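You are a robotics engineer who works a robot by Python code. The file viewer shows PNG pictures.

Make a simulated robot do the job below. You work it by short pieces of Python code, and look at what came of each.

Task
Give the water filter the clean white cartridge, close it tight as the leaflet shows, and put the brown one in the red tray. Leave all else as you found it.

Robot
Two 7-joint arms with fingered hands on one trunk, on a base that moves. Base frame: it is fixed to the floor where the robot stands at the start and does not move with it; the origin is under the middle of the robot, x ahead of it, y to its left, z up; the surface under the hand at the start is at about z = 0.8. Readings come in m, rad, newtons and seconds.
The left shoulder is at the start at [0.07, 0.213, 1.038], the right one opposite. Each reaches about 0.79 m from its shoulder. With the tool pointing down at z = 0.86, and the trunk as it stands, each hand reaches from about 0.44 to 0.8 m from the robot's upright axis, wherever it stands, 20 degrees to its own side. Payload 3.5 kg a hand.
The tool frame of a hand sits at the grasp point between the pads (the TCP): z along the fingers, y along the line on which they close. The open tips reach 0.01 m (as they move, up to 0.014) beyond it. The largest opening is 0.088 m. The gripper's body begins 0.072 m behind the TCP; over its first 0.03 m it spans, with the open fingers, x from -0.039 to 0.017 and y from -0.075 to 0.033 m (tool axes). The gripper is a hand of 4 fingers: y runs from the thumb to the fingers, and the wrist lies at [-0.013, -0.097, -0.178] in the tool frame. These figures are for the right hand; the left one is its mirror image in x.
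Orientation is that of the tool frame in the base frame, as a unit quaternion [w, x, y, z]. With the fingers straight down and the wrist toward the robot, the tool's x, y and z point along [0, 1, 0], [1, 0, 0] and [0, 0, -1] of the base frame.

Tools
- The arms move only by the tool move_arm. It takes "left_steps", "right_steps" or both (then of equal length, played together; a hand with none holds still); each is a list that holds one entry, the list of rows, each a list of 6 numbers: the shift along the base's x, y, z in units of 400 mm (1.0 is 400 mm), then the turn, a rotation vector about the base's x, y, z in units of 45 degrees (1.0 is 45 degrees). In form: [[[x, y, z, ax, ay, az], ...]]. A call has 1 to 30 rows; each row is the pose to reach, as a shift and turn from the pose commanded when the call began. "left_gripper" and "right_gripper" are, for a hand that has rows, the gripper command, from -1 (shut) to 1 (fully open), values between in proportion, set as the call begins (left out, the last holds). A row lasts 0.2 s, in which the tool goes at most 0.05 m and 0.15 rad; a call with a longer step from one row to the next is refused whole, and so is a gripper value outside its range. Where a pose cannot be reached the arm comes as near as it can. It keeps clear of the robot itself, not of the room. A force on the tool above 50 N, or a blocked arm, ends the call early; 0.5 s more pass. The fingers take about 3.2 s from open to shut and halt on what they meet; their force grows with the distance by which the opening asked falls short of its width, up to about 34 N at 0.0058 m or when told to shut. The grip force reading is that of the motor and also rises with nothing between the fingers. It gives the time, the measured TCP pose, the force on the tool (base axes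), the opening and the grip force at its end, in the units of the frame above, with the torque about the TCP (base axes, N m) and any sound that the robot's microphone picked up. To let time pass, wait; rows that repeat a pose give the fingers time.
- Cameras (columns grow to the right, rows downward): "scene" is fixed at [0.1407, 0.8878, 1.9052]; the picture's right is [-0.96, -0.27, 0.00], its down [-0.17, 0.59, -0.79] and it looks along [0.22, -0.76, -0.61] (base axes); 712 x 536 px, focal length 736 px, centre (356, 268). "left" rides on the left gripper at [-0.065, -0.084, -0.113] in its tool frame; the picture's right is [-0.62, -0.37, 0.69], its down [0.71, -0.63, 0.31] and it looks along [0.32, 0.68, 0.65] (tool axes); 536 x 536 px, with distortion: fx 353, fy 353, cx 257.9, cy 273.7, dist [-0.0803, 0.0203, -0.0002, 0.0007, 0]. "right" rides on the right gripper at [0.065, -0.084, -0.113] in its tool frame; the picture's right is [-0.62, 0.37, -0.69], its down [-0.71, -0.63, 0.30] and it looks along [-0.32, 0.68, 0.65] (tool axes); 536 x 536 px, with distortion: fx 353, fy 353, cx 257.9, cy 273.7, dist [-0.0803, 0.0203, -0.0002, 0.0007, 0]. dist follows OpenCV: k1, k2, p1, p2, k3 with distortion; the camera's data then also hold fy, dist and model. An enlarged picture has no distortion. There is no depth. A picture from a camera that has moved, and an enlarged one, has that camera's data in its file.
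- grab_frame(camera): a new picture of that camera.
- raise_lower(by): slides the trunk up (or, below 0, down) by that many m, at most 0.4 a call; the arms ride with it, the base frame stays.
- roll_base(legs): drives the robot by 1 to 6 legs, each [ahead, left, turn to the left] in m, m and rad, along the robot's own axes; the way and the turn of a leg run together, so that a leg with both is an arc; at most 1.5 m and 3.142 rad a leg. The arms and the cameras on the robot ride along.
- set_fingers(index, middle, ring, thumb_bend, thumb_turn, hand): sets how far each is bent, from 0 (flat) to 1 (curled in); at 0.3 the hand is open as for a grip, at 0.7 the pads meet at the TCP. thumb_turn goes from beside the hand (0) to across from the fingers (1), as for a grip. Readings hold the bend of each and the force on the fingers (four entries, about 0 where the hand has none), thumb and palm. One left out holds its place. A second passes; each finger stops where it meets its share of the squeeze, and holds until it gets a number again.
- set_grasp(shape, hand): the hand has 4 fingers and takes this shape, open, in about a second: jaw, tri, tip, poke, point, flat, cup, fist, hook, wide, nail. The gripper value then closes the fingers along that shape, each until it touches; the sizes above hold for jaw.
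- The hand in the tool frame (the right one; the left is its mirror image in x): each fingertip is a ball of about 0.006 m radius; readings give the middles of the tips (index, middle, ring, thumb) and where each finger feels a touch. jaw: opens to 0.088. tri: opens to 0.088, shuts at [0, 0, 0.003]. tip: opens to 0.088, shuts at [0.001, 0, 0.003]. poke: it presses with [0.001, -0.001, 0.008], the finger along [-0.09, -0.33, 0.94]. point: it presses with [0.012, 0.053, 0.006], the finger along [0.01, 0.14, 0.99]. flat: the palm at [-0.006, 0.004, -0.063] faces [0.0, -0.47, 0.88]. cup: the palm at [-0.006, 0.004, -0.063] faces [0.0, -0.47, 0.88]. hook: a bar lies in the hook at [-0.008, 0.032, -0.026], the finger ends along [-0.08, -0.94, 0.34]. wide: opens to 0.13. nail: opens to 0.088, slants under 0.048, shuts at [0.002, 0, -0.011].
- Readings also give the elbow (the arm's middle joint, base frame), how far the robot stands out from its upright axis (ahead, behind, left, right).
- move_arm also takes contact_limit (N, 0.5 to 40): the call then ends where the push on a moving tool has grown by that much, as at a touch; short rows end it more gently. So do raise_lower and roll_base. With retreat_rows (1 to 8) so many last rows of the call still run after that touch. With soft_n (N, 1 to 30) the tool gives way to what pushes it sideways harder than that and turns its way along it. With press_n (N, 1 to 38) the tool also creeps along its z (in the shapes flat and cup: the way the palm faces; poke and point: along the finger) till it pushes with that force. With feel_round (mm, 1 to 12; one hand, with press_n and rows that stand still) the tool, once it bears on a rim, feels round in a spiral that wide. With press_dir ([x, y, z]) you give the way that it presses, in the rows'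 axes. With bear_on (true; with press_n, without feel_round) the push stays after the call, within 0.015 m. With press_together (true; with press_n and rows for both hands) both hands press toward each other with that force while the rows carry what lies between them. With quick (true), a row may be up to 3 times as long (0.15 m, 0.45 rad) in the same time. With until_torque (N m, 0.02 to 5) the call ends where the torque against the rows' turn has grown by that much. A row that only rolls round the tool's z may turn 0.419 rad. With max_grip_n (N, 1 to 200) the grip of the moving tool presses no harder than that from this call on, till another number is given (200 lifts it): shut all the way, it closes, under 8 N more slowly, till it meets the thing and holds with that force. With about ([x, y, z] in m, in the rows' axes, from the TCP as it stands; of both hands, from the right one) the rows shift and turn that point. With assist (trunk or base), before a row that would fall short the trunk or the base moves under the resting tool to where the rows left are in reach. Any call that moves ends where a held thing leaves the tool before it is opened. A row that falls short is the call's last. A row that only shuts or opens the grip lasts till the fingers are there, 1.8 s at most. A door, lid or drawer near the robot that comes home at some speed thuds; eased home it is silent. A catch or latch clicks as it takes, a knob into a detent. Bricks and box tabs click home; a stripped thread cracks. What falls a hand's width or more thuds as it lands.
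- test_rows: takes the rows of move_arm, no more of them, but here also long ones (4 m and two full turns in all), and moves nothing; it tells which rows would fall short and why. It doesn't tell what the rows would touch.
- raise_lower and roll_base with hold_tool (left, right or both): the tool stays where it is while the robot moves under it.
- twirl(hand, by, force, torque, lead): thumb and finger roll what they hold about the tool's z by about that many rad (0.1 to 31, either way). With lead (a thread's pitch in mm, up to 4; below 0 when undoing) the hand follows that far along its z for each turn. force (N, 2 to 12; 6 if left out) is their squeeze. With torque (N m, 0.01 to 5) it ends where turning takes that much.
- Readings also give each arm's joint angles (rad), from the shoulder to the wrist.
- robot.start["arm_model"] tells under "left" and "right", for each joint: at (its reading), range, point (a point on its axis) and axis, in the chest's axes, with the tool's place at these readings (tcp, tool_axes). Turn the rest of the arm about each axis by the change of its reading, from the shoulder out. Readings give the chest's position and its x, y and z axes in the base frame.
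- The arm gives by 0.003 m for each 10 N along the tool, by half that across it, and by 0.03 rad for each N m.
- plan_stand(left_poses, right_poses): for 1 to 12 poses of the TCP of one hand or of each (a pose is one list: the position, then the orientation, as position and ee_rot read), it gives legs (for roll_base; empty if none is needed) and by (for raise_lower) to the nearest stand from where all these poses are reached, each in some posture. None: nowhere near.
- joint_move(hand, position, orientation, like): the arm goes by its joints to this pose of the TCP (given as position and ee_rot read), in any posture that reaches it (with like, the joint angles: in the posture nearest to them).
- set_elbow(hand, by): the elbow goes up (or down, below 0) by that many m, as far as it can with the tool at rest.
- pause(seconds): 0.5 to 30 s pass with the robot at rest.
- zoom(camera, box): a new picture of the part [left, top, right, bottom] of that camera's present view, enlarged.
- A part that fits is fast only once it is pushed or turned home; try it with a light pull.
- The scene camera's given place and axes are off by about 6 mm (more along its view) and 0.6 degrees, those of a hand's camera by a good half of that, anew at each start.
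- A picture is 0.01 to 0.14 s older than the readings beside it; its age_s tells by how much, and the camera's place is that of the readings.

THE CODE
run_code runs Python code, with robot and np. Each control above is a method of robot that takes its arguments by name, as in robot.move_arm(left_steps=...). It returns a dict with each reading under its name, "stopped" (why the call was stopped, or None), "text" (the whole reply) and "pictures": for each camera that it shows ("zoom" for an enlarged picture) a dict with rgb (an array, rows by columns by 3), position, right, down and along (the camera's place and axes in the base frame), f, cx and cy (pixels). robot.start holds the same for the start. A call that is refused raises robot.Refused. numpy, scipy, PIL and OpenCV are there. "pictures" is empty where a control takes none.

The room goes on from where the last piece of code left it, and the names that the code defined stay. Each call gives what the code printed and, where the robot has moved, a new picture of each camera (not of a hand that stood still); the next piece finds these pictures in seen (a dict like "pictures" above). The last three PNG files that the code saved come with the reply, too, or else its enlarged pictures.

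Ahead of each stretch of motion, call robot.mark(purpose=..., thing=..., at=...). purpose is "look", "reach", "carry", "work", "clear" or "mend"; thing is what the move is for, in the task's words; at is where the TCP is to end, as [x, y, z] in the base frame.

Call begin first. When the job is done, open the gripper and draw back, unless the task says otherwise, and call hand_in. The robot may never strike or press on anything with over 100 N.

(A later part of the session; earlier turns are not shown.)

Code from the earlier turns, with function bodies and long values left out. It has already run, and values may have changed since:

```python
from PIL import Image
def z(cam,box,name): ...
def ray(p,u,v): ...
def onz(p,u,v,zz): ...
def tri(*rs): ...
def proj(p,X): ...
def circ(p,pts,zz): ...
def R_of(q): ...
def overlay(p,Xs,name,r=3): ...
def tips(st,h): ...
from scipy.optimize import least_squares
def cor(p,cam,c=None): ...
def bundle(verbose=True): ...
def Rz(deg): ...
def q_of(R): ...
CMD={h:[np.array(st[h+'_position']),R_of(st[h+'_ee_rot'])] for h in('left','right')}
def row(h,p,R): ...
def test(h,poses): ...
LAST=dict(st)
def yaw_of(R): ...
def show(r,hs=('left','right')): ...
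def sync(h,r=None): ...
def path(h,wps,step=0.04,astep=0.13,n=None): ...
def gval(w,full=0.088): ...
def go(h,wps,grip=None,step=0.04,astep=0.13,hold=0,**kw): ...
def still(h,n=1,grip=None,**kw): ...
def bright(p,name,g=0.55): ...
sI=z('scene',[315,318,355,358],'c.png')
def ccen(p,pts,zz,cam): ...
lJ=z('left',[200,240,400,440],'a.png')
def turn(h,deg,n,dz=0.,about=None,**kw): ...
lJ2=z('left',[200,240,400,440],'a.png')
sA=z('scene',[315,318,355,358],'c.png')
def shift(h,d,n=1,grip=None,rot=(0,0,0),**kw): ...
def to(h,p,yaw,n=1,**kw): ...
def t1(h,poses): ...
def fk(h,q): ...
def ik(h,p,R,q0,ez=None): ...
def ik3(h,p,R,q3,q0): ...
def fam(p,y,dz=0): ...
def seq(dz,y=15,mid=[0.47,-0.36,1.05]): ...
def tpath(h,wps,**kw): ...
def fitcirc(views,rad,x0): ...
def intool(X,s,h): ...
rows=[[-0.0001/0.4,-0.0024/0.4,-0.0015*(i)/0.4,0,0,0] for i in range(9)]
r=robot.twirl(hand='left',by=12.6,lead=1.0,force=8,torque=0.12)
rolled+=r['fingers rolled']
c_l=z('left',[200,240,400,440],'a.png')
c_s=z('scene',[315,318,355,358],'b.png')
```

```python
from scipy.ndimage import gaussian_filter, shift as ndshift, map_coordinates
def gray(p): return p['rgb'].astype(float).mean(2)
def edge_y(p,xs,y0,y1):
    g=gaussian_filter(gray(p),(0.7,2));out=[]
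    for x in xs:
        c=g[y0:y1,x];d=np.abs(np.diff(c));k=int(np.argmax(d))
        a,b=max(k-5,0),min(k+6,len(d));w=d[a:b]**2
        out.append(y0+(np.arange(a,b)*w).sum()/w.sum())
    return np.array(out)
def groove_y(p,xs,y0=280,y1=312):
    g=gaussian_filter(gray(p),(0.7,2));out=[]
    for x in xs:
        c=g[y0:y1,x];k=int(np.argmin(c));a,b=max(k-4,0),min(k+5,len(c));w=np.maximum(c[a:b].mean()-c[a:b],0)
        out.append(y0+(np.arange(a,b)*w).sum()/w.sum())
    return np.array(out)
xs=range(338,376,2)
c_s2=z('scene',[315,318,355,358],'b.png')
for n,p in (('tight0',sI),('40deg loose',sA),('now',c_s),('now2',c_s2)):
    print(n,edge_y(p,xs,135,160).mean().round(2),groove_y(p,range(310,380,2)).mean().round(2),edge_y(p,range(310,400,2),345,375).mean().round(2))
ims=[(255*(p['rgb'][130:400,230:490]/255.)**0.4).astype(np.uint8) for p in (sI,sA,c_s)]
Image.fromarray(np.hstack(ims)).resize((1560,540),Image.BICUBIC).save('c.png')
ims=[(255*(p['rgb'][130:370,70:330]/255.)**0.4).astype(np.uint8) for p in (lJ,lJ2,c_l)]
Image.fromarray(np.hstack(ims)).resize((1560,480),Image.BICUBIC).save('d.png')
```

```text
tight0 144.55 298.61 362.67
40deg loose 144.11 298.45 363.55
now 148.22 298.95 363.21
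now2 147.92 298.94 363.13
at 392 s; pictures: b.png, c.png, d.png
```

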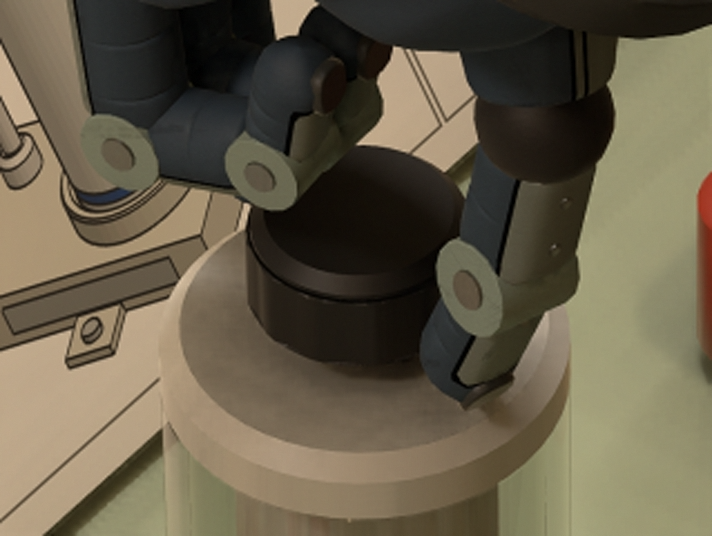

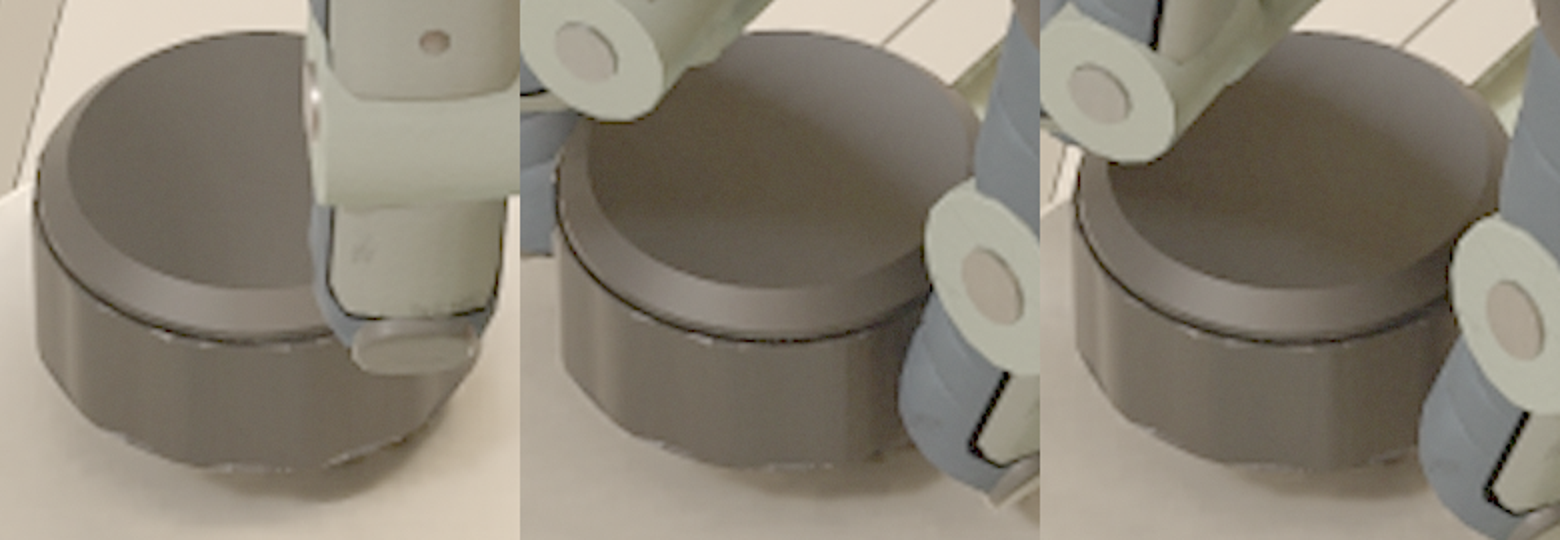

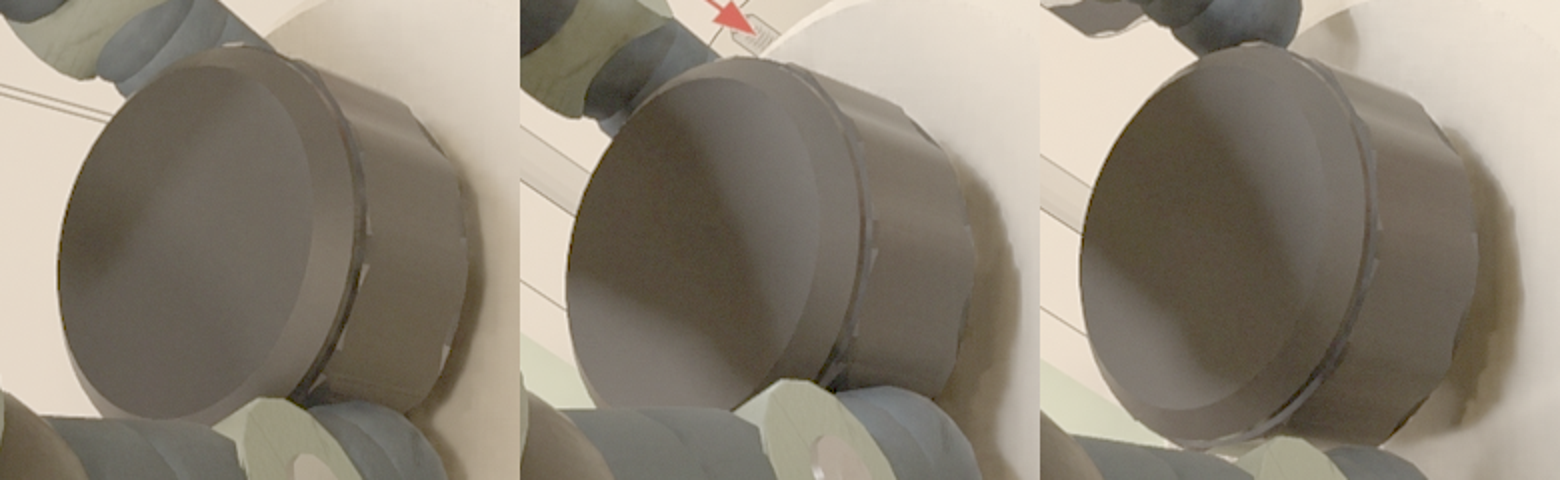

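```python
r=shift('left',[0.0003,0,-0.0012],2,grip=-1,max_grip_n=20)
print(r['left_fingertips'])
k0=z('scene',[315,318,355,358],'a.png');kl0=z('left',[200,240,400,440],'a.png')
r=turn('left',-36,18,until_torque=0.3)
print(r['left_fingertips'])
k1=z('scene',[315,318,355,358],'a.png');kl1=z('left',[200,240,400,440],'a.png')
def cmp(ps,ls):
    ims=[(255*(p['rgb'][130:400,230:490]/255.)**0.4).astype(np.uint8) for p in ps]
    Image.fromarray(np.hstack(ims)).resize((520*len(ps),540),Image.BICUBIC).save('c.png')
    ims=[(255*(p['rgb'][130:370,70:330]/255.)**0.4).astype(np.uint8) for p in ls]
    Image.fromarray(np.hstack(ims)).resize((520*len(ls),480),Image.BICUBIC).save('d.png')
cmp((c_s,k0,k1),(c_l,kl0,kl1))
```

```text
t 393.7 stopped None
  left [0.4663, -0.0745, 0.9568] yaw -21.6 z [ 0.0005  0.01   -0.9999] F [0.1, 5.8, 0.6] T [0.03, -0.01, 0.25] open 0.0274 grip 20.0 ff [18.3, 0.0, 0.0, 0.0, 21.0, 0.1]
  > left joints allow a turn about the tool's z of: [2.618, -0.698]
[[-0.0099, 0.0182, 0.0035], [0.007, -0.0028, -0.0457], [0.0213, -0.0061, -0.0506], [0.0002, -0.018, 0.003]]
t 397.6 stopped None
  left [0.4667, -0.078, 0.9573] yaw -57.1 z [ 0.0021  0.0069 -1.    ] F [-0.5, 3.5, 1.6] T [0.04, 0.0, 0.34] open 0.024 grip 19.8 ff [21.2, 0.1, 0.0, 0.1, 23.0, 0.0]
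  > left joints allow a turn about the tool's z of: [2.094, -1.222]
[[0.0012, 0.0192, 0.0029], [0.0069, -0.0024, -0.0499], [0.0219, -0.0044, -0.0541], [-0.0049, -0.0183, 0.0017]]
at 398 s; pictures: scene, left, a.png, c.png, d.png
```

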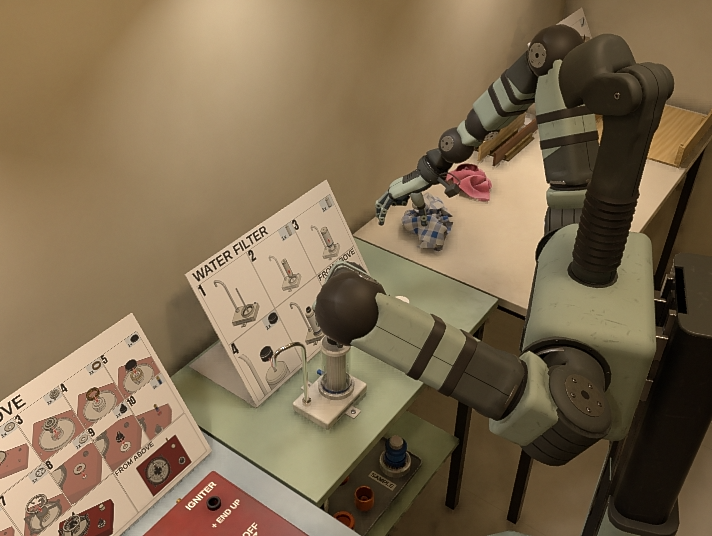

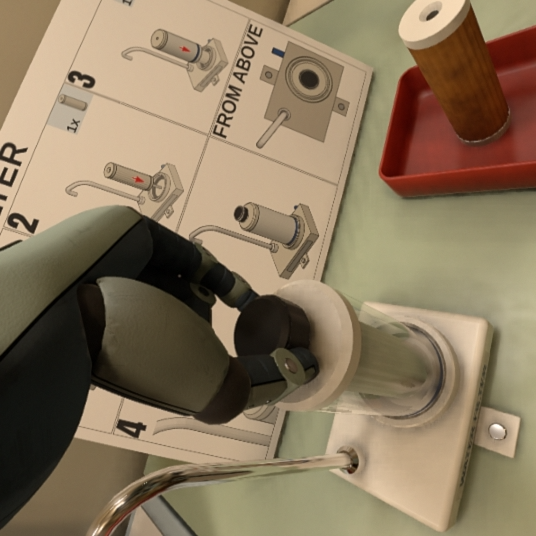

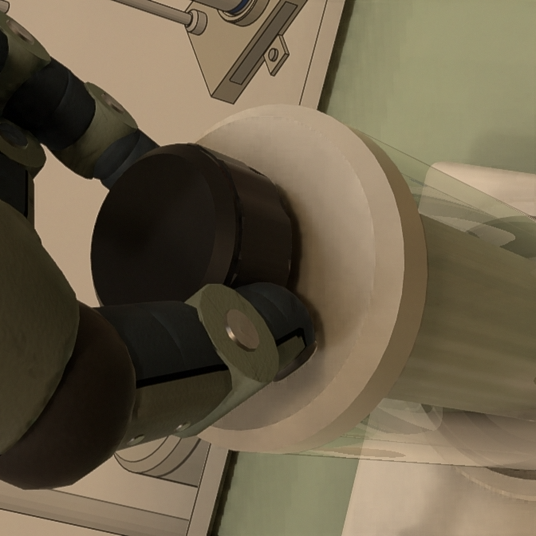

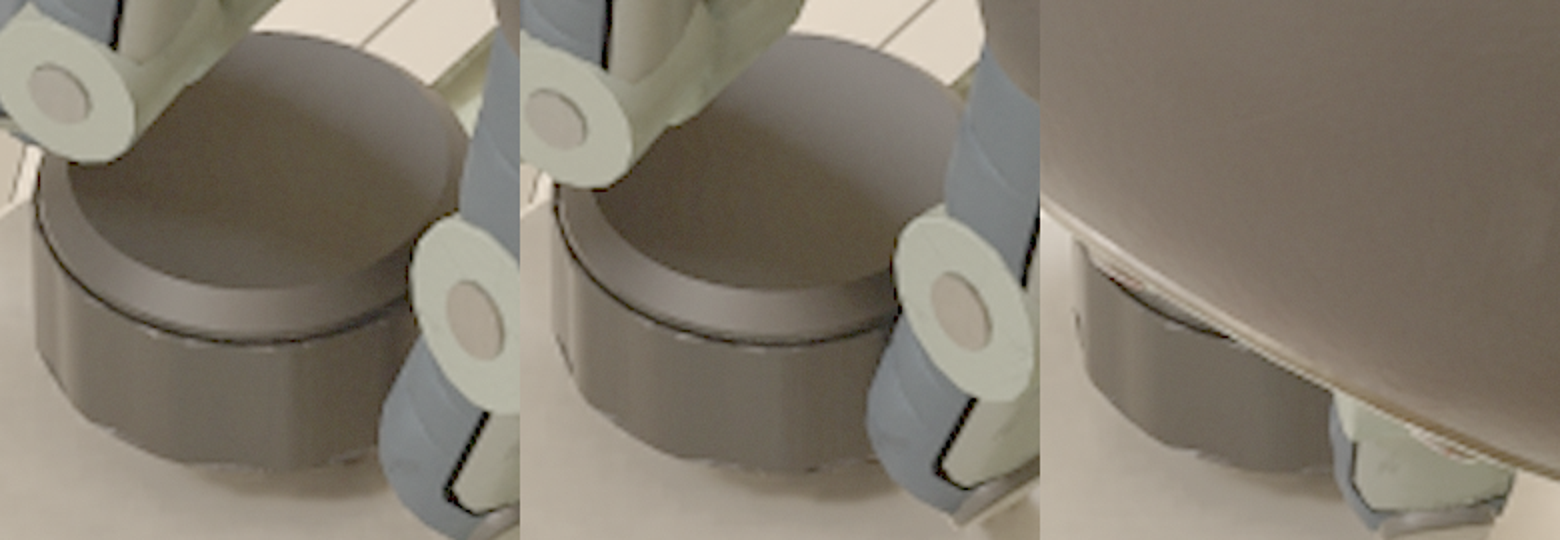

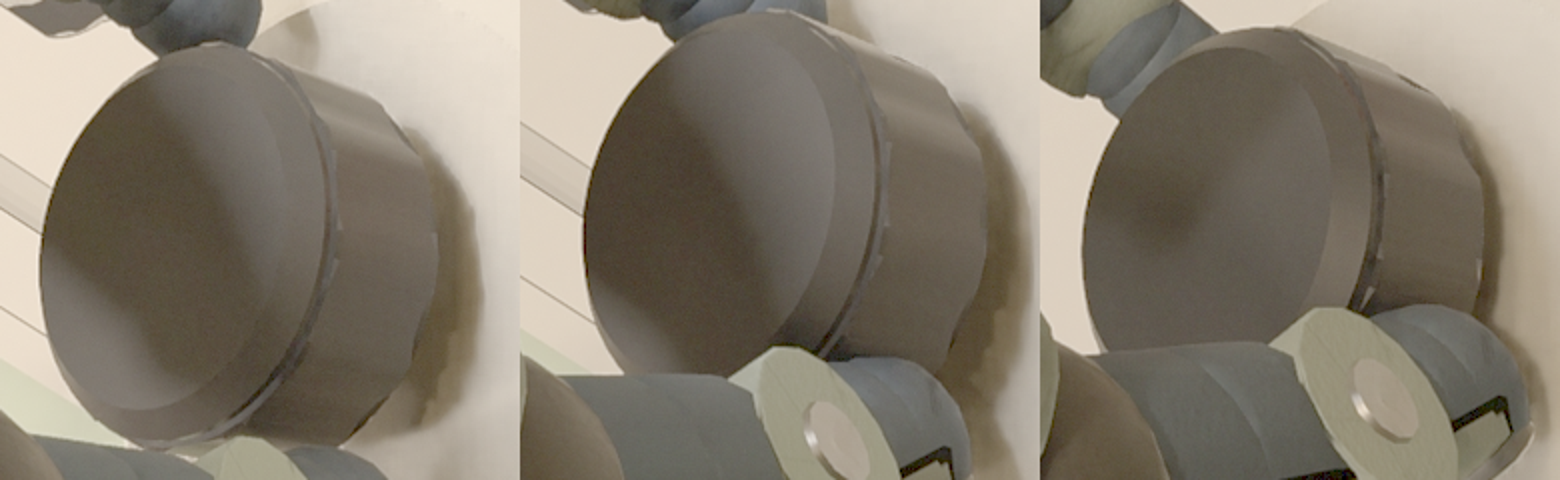

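```python
def reg(pa,pb,box):
    x0,y0,x1,y1=box
    A=np.log(gaussian_filter(gray(pa),1.0)+5);B=np.log(gaussian_filter(gray(pb),1.0)+5)
    A=A-gaussian_filter(A,5);B=B-gaussian_filter(B,5)
    Y,X=np.mgrid[y0:y1,x0:x1].astype(float)
    def f(t): return (map_coordinates(B,[Y+t[1],X+t[0]],order=3)*t[2]-A[y0:y1,x0:x1]).ravel()
    return least_squares(f,[0.1,0.1,1]).x.round(2)
for n,p in (('40deg loose',sA),('0.12Nm',c_s),('0.12Nm',c_s2),('0.25Nm',k0)):
    print(n,reg(sI,p,(270,255,375,312)),groove_y(p,range(310,380,2)).mean().round(2), reg(sA,p,(360,138,440,175)))
print(LAST['text'])
```

```text
40deg loose [1.28 0.06 0.79] 298.45 [-0. -0.  1.]
0.12Nm [-0.36  0.12  0.84] 298.95 [-0.37  0.52  0.85]
0.12Nm [-0.38  0.12  0.84] 298.94 [-0.37  0.52  0.85]
0.25Nm [0.03 0.89 0.82] 299.73 [-0.51  1.08  0.92]
time: 397.6
left_position: [0.4667, -0.078, 0.9573]
left_ee_rot: [-0.003, 0.959, 0.283, 0.002]
left_wrist_force: [-0.5, 3.5, 1.6]
left_wrist_torque: [0.04, 0.0, 0.34]
left_opening: 0.024
left_gripper_force: 19.8
left_shape: tip
left_bend: [0.58, 1.0, 1.0, 0.6, 0.99]
left_finger forces: [21.2, 0.1, 0.0, 0.1, 23.0, 0.0]
left_fingertips: [[0.0012, 0.0192, 0.0029], [0.0069, -0.0024, -0.0499], [0.0219, -0.0044, -0.0541], [-0.0049, -0.0183, 0.0017]]
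left_touch: [[0.0006, 0.0173, 0.0027], -, -, [-0.0048, -0.0148, 0.0021]]
left_joint angles: [2.063, 0.127, 0.941, 1.801, 0.424, 0.058, -0.859]
left_elbow: [0.3395, 0.225, 1.3129]
right_position: [0.4117, -0.3808, 1.0329]
right_ee_rot: [0.0, 0.642, 0.767, 0.003]
right_wrist_force: [0.3, 0.5, -0.7]
right_wrist_torque: [0.0, 0.01, 0.0]
right_opening: 0.076
right_gripper_force: 0.1
right_shape: tri
right_bend: [0.36, 0.35, 0.95, 0.36, 0.98]
right_finger forces: [0.0, 0.1, 0.0, 0.2, 0.0, 0.0]
right_fingertips: [[0.0073, 0.044, 0.003], [-0.0074, 0.0441, 0.0026], [-0.0208, -0.007, -0.0469], [-0.0003, -0.0456, 0.0025]]
right_joint angles: [2.906, 0.367, -0.691, 2.211, -0.403, -0.105, -0.833]
right_elbow: [0.1547, -0.3364, 1.4445]
left joints allow a turn about the tool's z of: [2.094, -1.222]
trunk travel left (down, up): [-0.75, 0.09]
robot x, y, heading: [0.0043, 0.0004, 0.003]
stands out: [0.513, 0.265, 0.292, 0.469]
chest position: [0.0037, -0.0011, 1.1863]
chest axes: [[1.0, 0.0001, -0.0028], [-0.0001, 1.0, 0.0005], [0.0028, -0.0005, 1.0]]
at 398 s; pictures: none, as the robot has not moved
```

```python
robot.mark(purpose='clear',thing='black cap of the water filter',at=[0.44,-0.01,1.10])
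r=still('left',1,grip=gval(0.06));sync('left')
print(r['left_fingertips'])
f_l=z('left',[220,230,520,530],'a.png')
pL=CMD['left'][0]
wL=[([pL[0],pL[1],1.02],-55),([0.44,-0.01,1.10],-25)]
tp=tpath('left',wL);print(tp)
if r['left_opening']>0.045 and 'every' in tp[1]:
    r=go('left',wL,grip=1)
f_s=z('scene',[275,270,455,435],'b.png')
f_s2=z('scene',[315,318,355,358],'c.png');bright(f_s2,'c.png')
print(reg(sI,f_s2,(270,255,375,312)),groove_y(f_s2,range(310,380,2)).mean().round(2), reg(sA,f_s2,(360,138,440,175)))
```

```text
t 399.2 stopped None
  left [0.466, -0.0772, 0.9569] yaw -58.0 z [ 0.0044 -0.0008 -1.    ] F [-0.1, 0.1, -0.3] T [-0.01, 0.0, 0.05] open 0.0592 grip 0.1 ff [0.0, 0.0, 0.0, 0.0, 0.0, 0.0]
  > left joints allow a turn about the tool's z of: [2.094, -1.222]
[[-0.0004, 0.0368, 0.0024], [0.0069, -0.004, -0.04], [0.0209, -0.0053, -0.0468], [0.0, -0.0369, 0.0022]]
(7, 'every row is in reach')
t 401.2 stopped None
  left [0.4419, -0.0114, 1.0997] yaw -25.2 z [-0.0028  0.0006 -1.    ] F [0.6, 0.5, -0.7] T [-0.02, 0.0, -0.01] open 0.0858 grip 0.1 ff [0.0, 0.0, 0.1, 0.1, 0.1, 0.1]
  > left joints allow a turn about the tool's z of: [3.142, -1.047]
[ 2.01 -1.09  1.31] 298.49 [-0.32  0.32  1.26]
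at 401 s; pictures: scene, left, a.png, b.png, c.png
```

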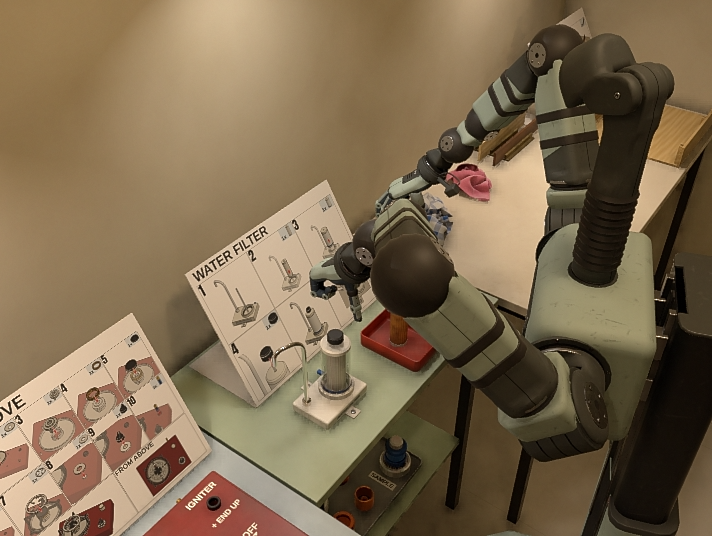

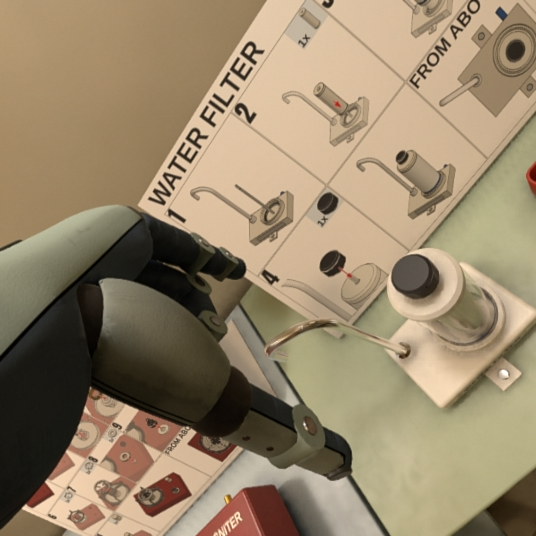

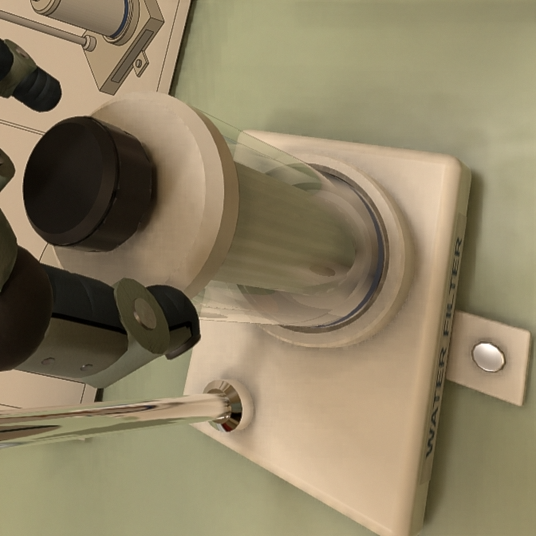

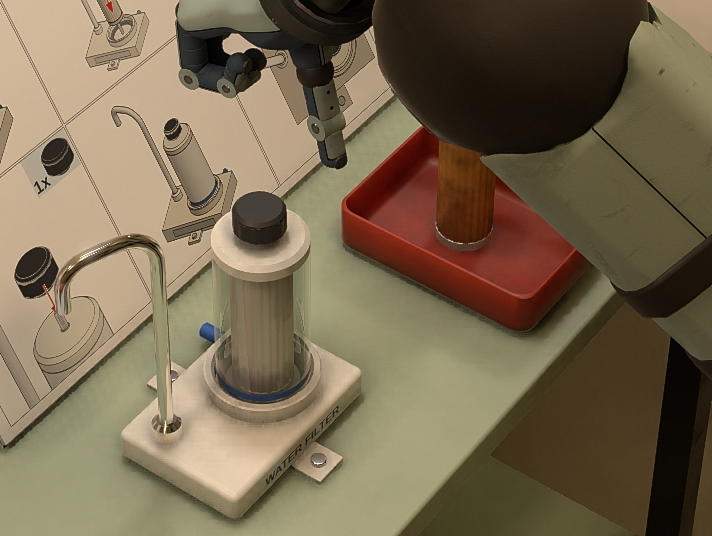

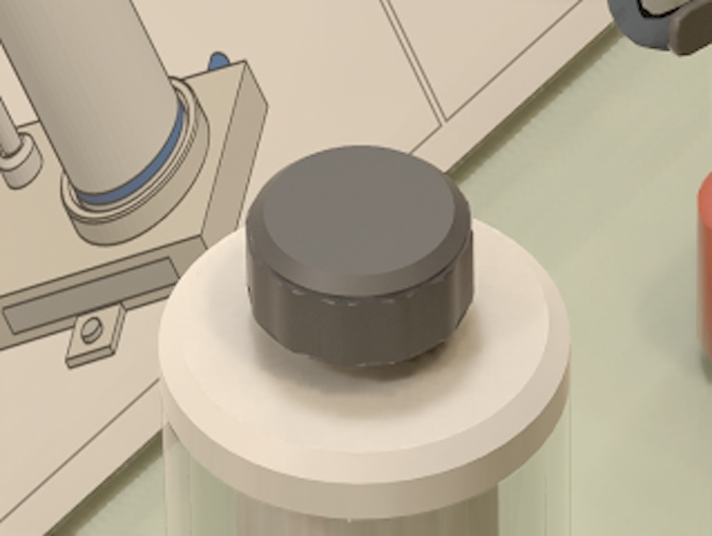

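Request:
hand_in()

```text
Handed in.
```

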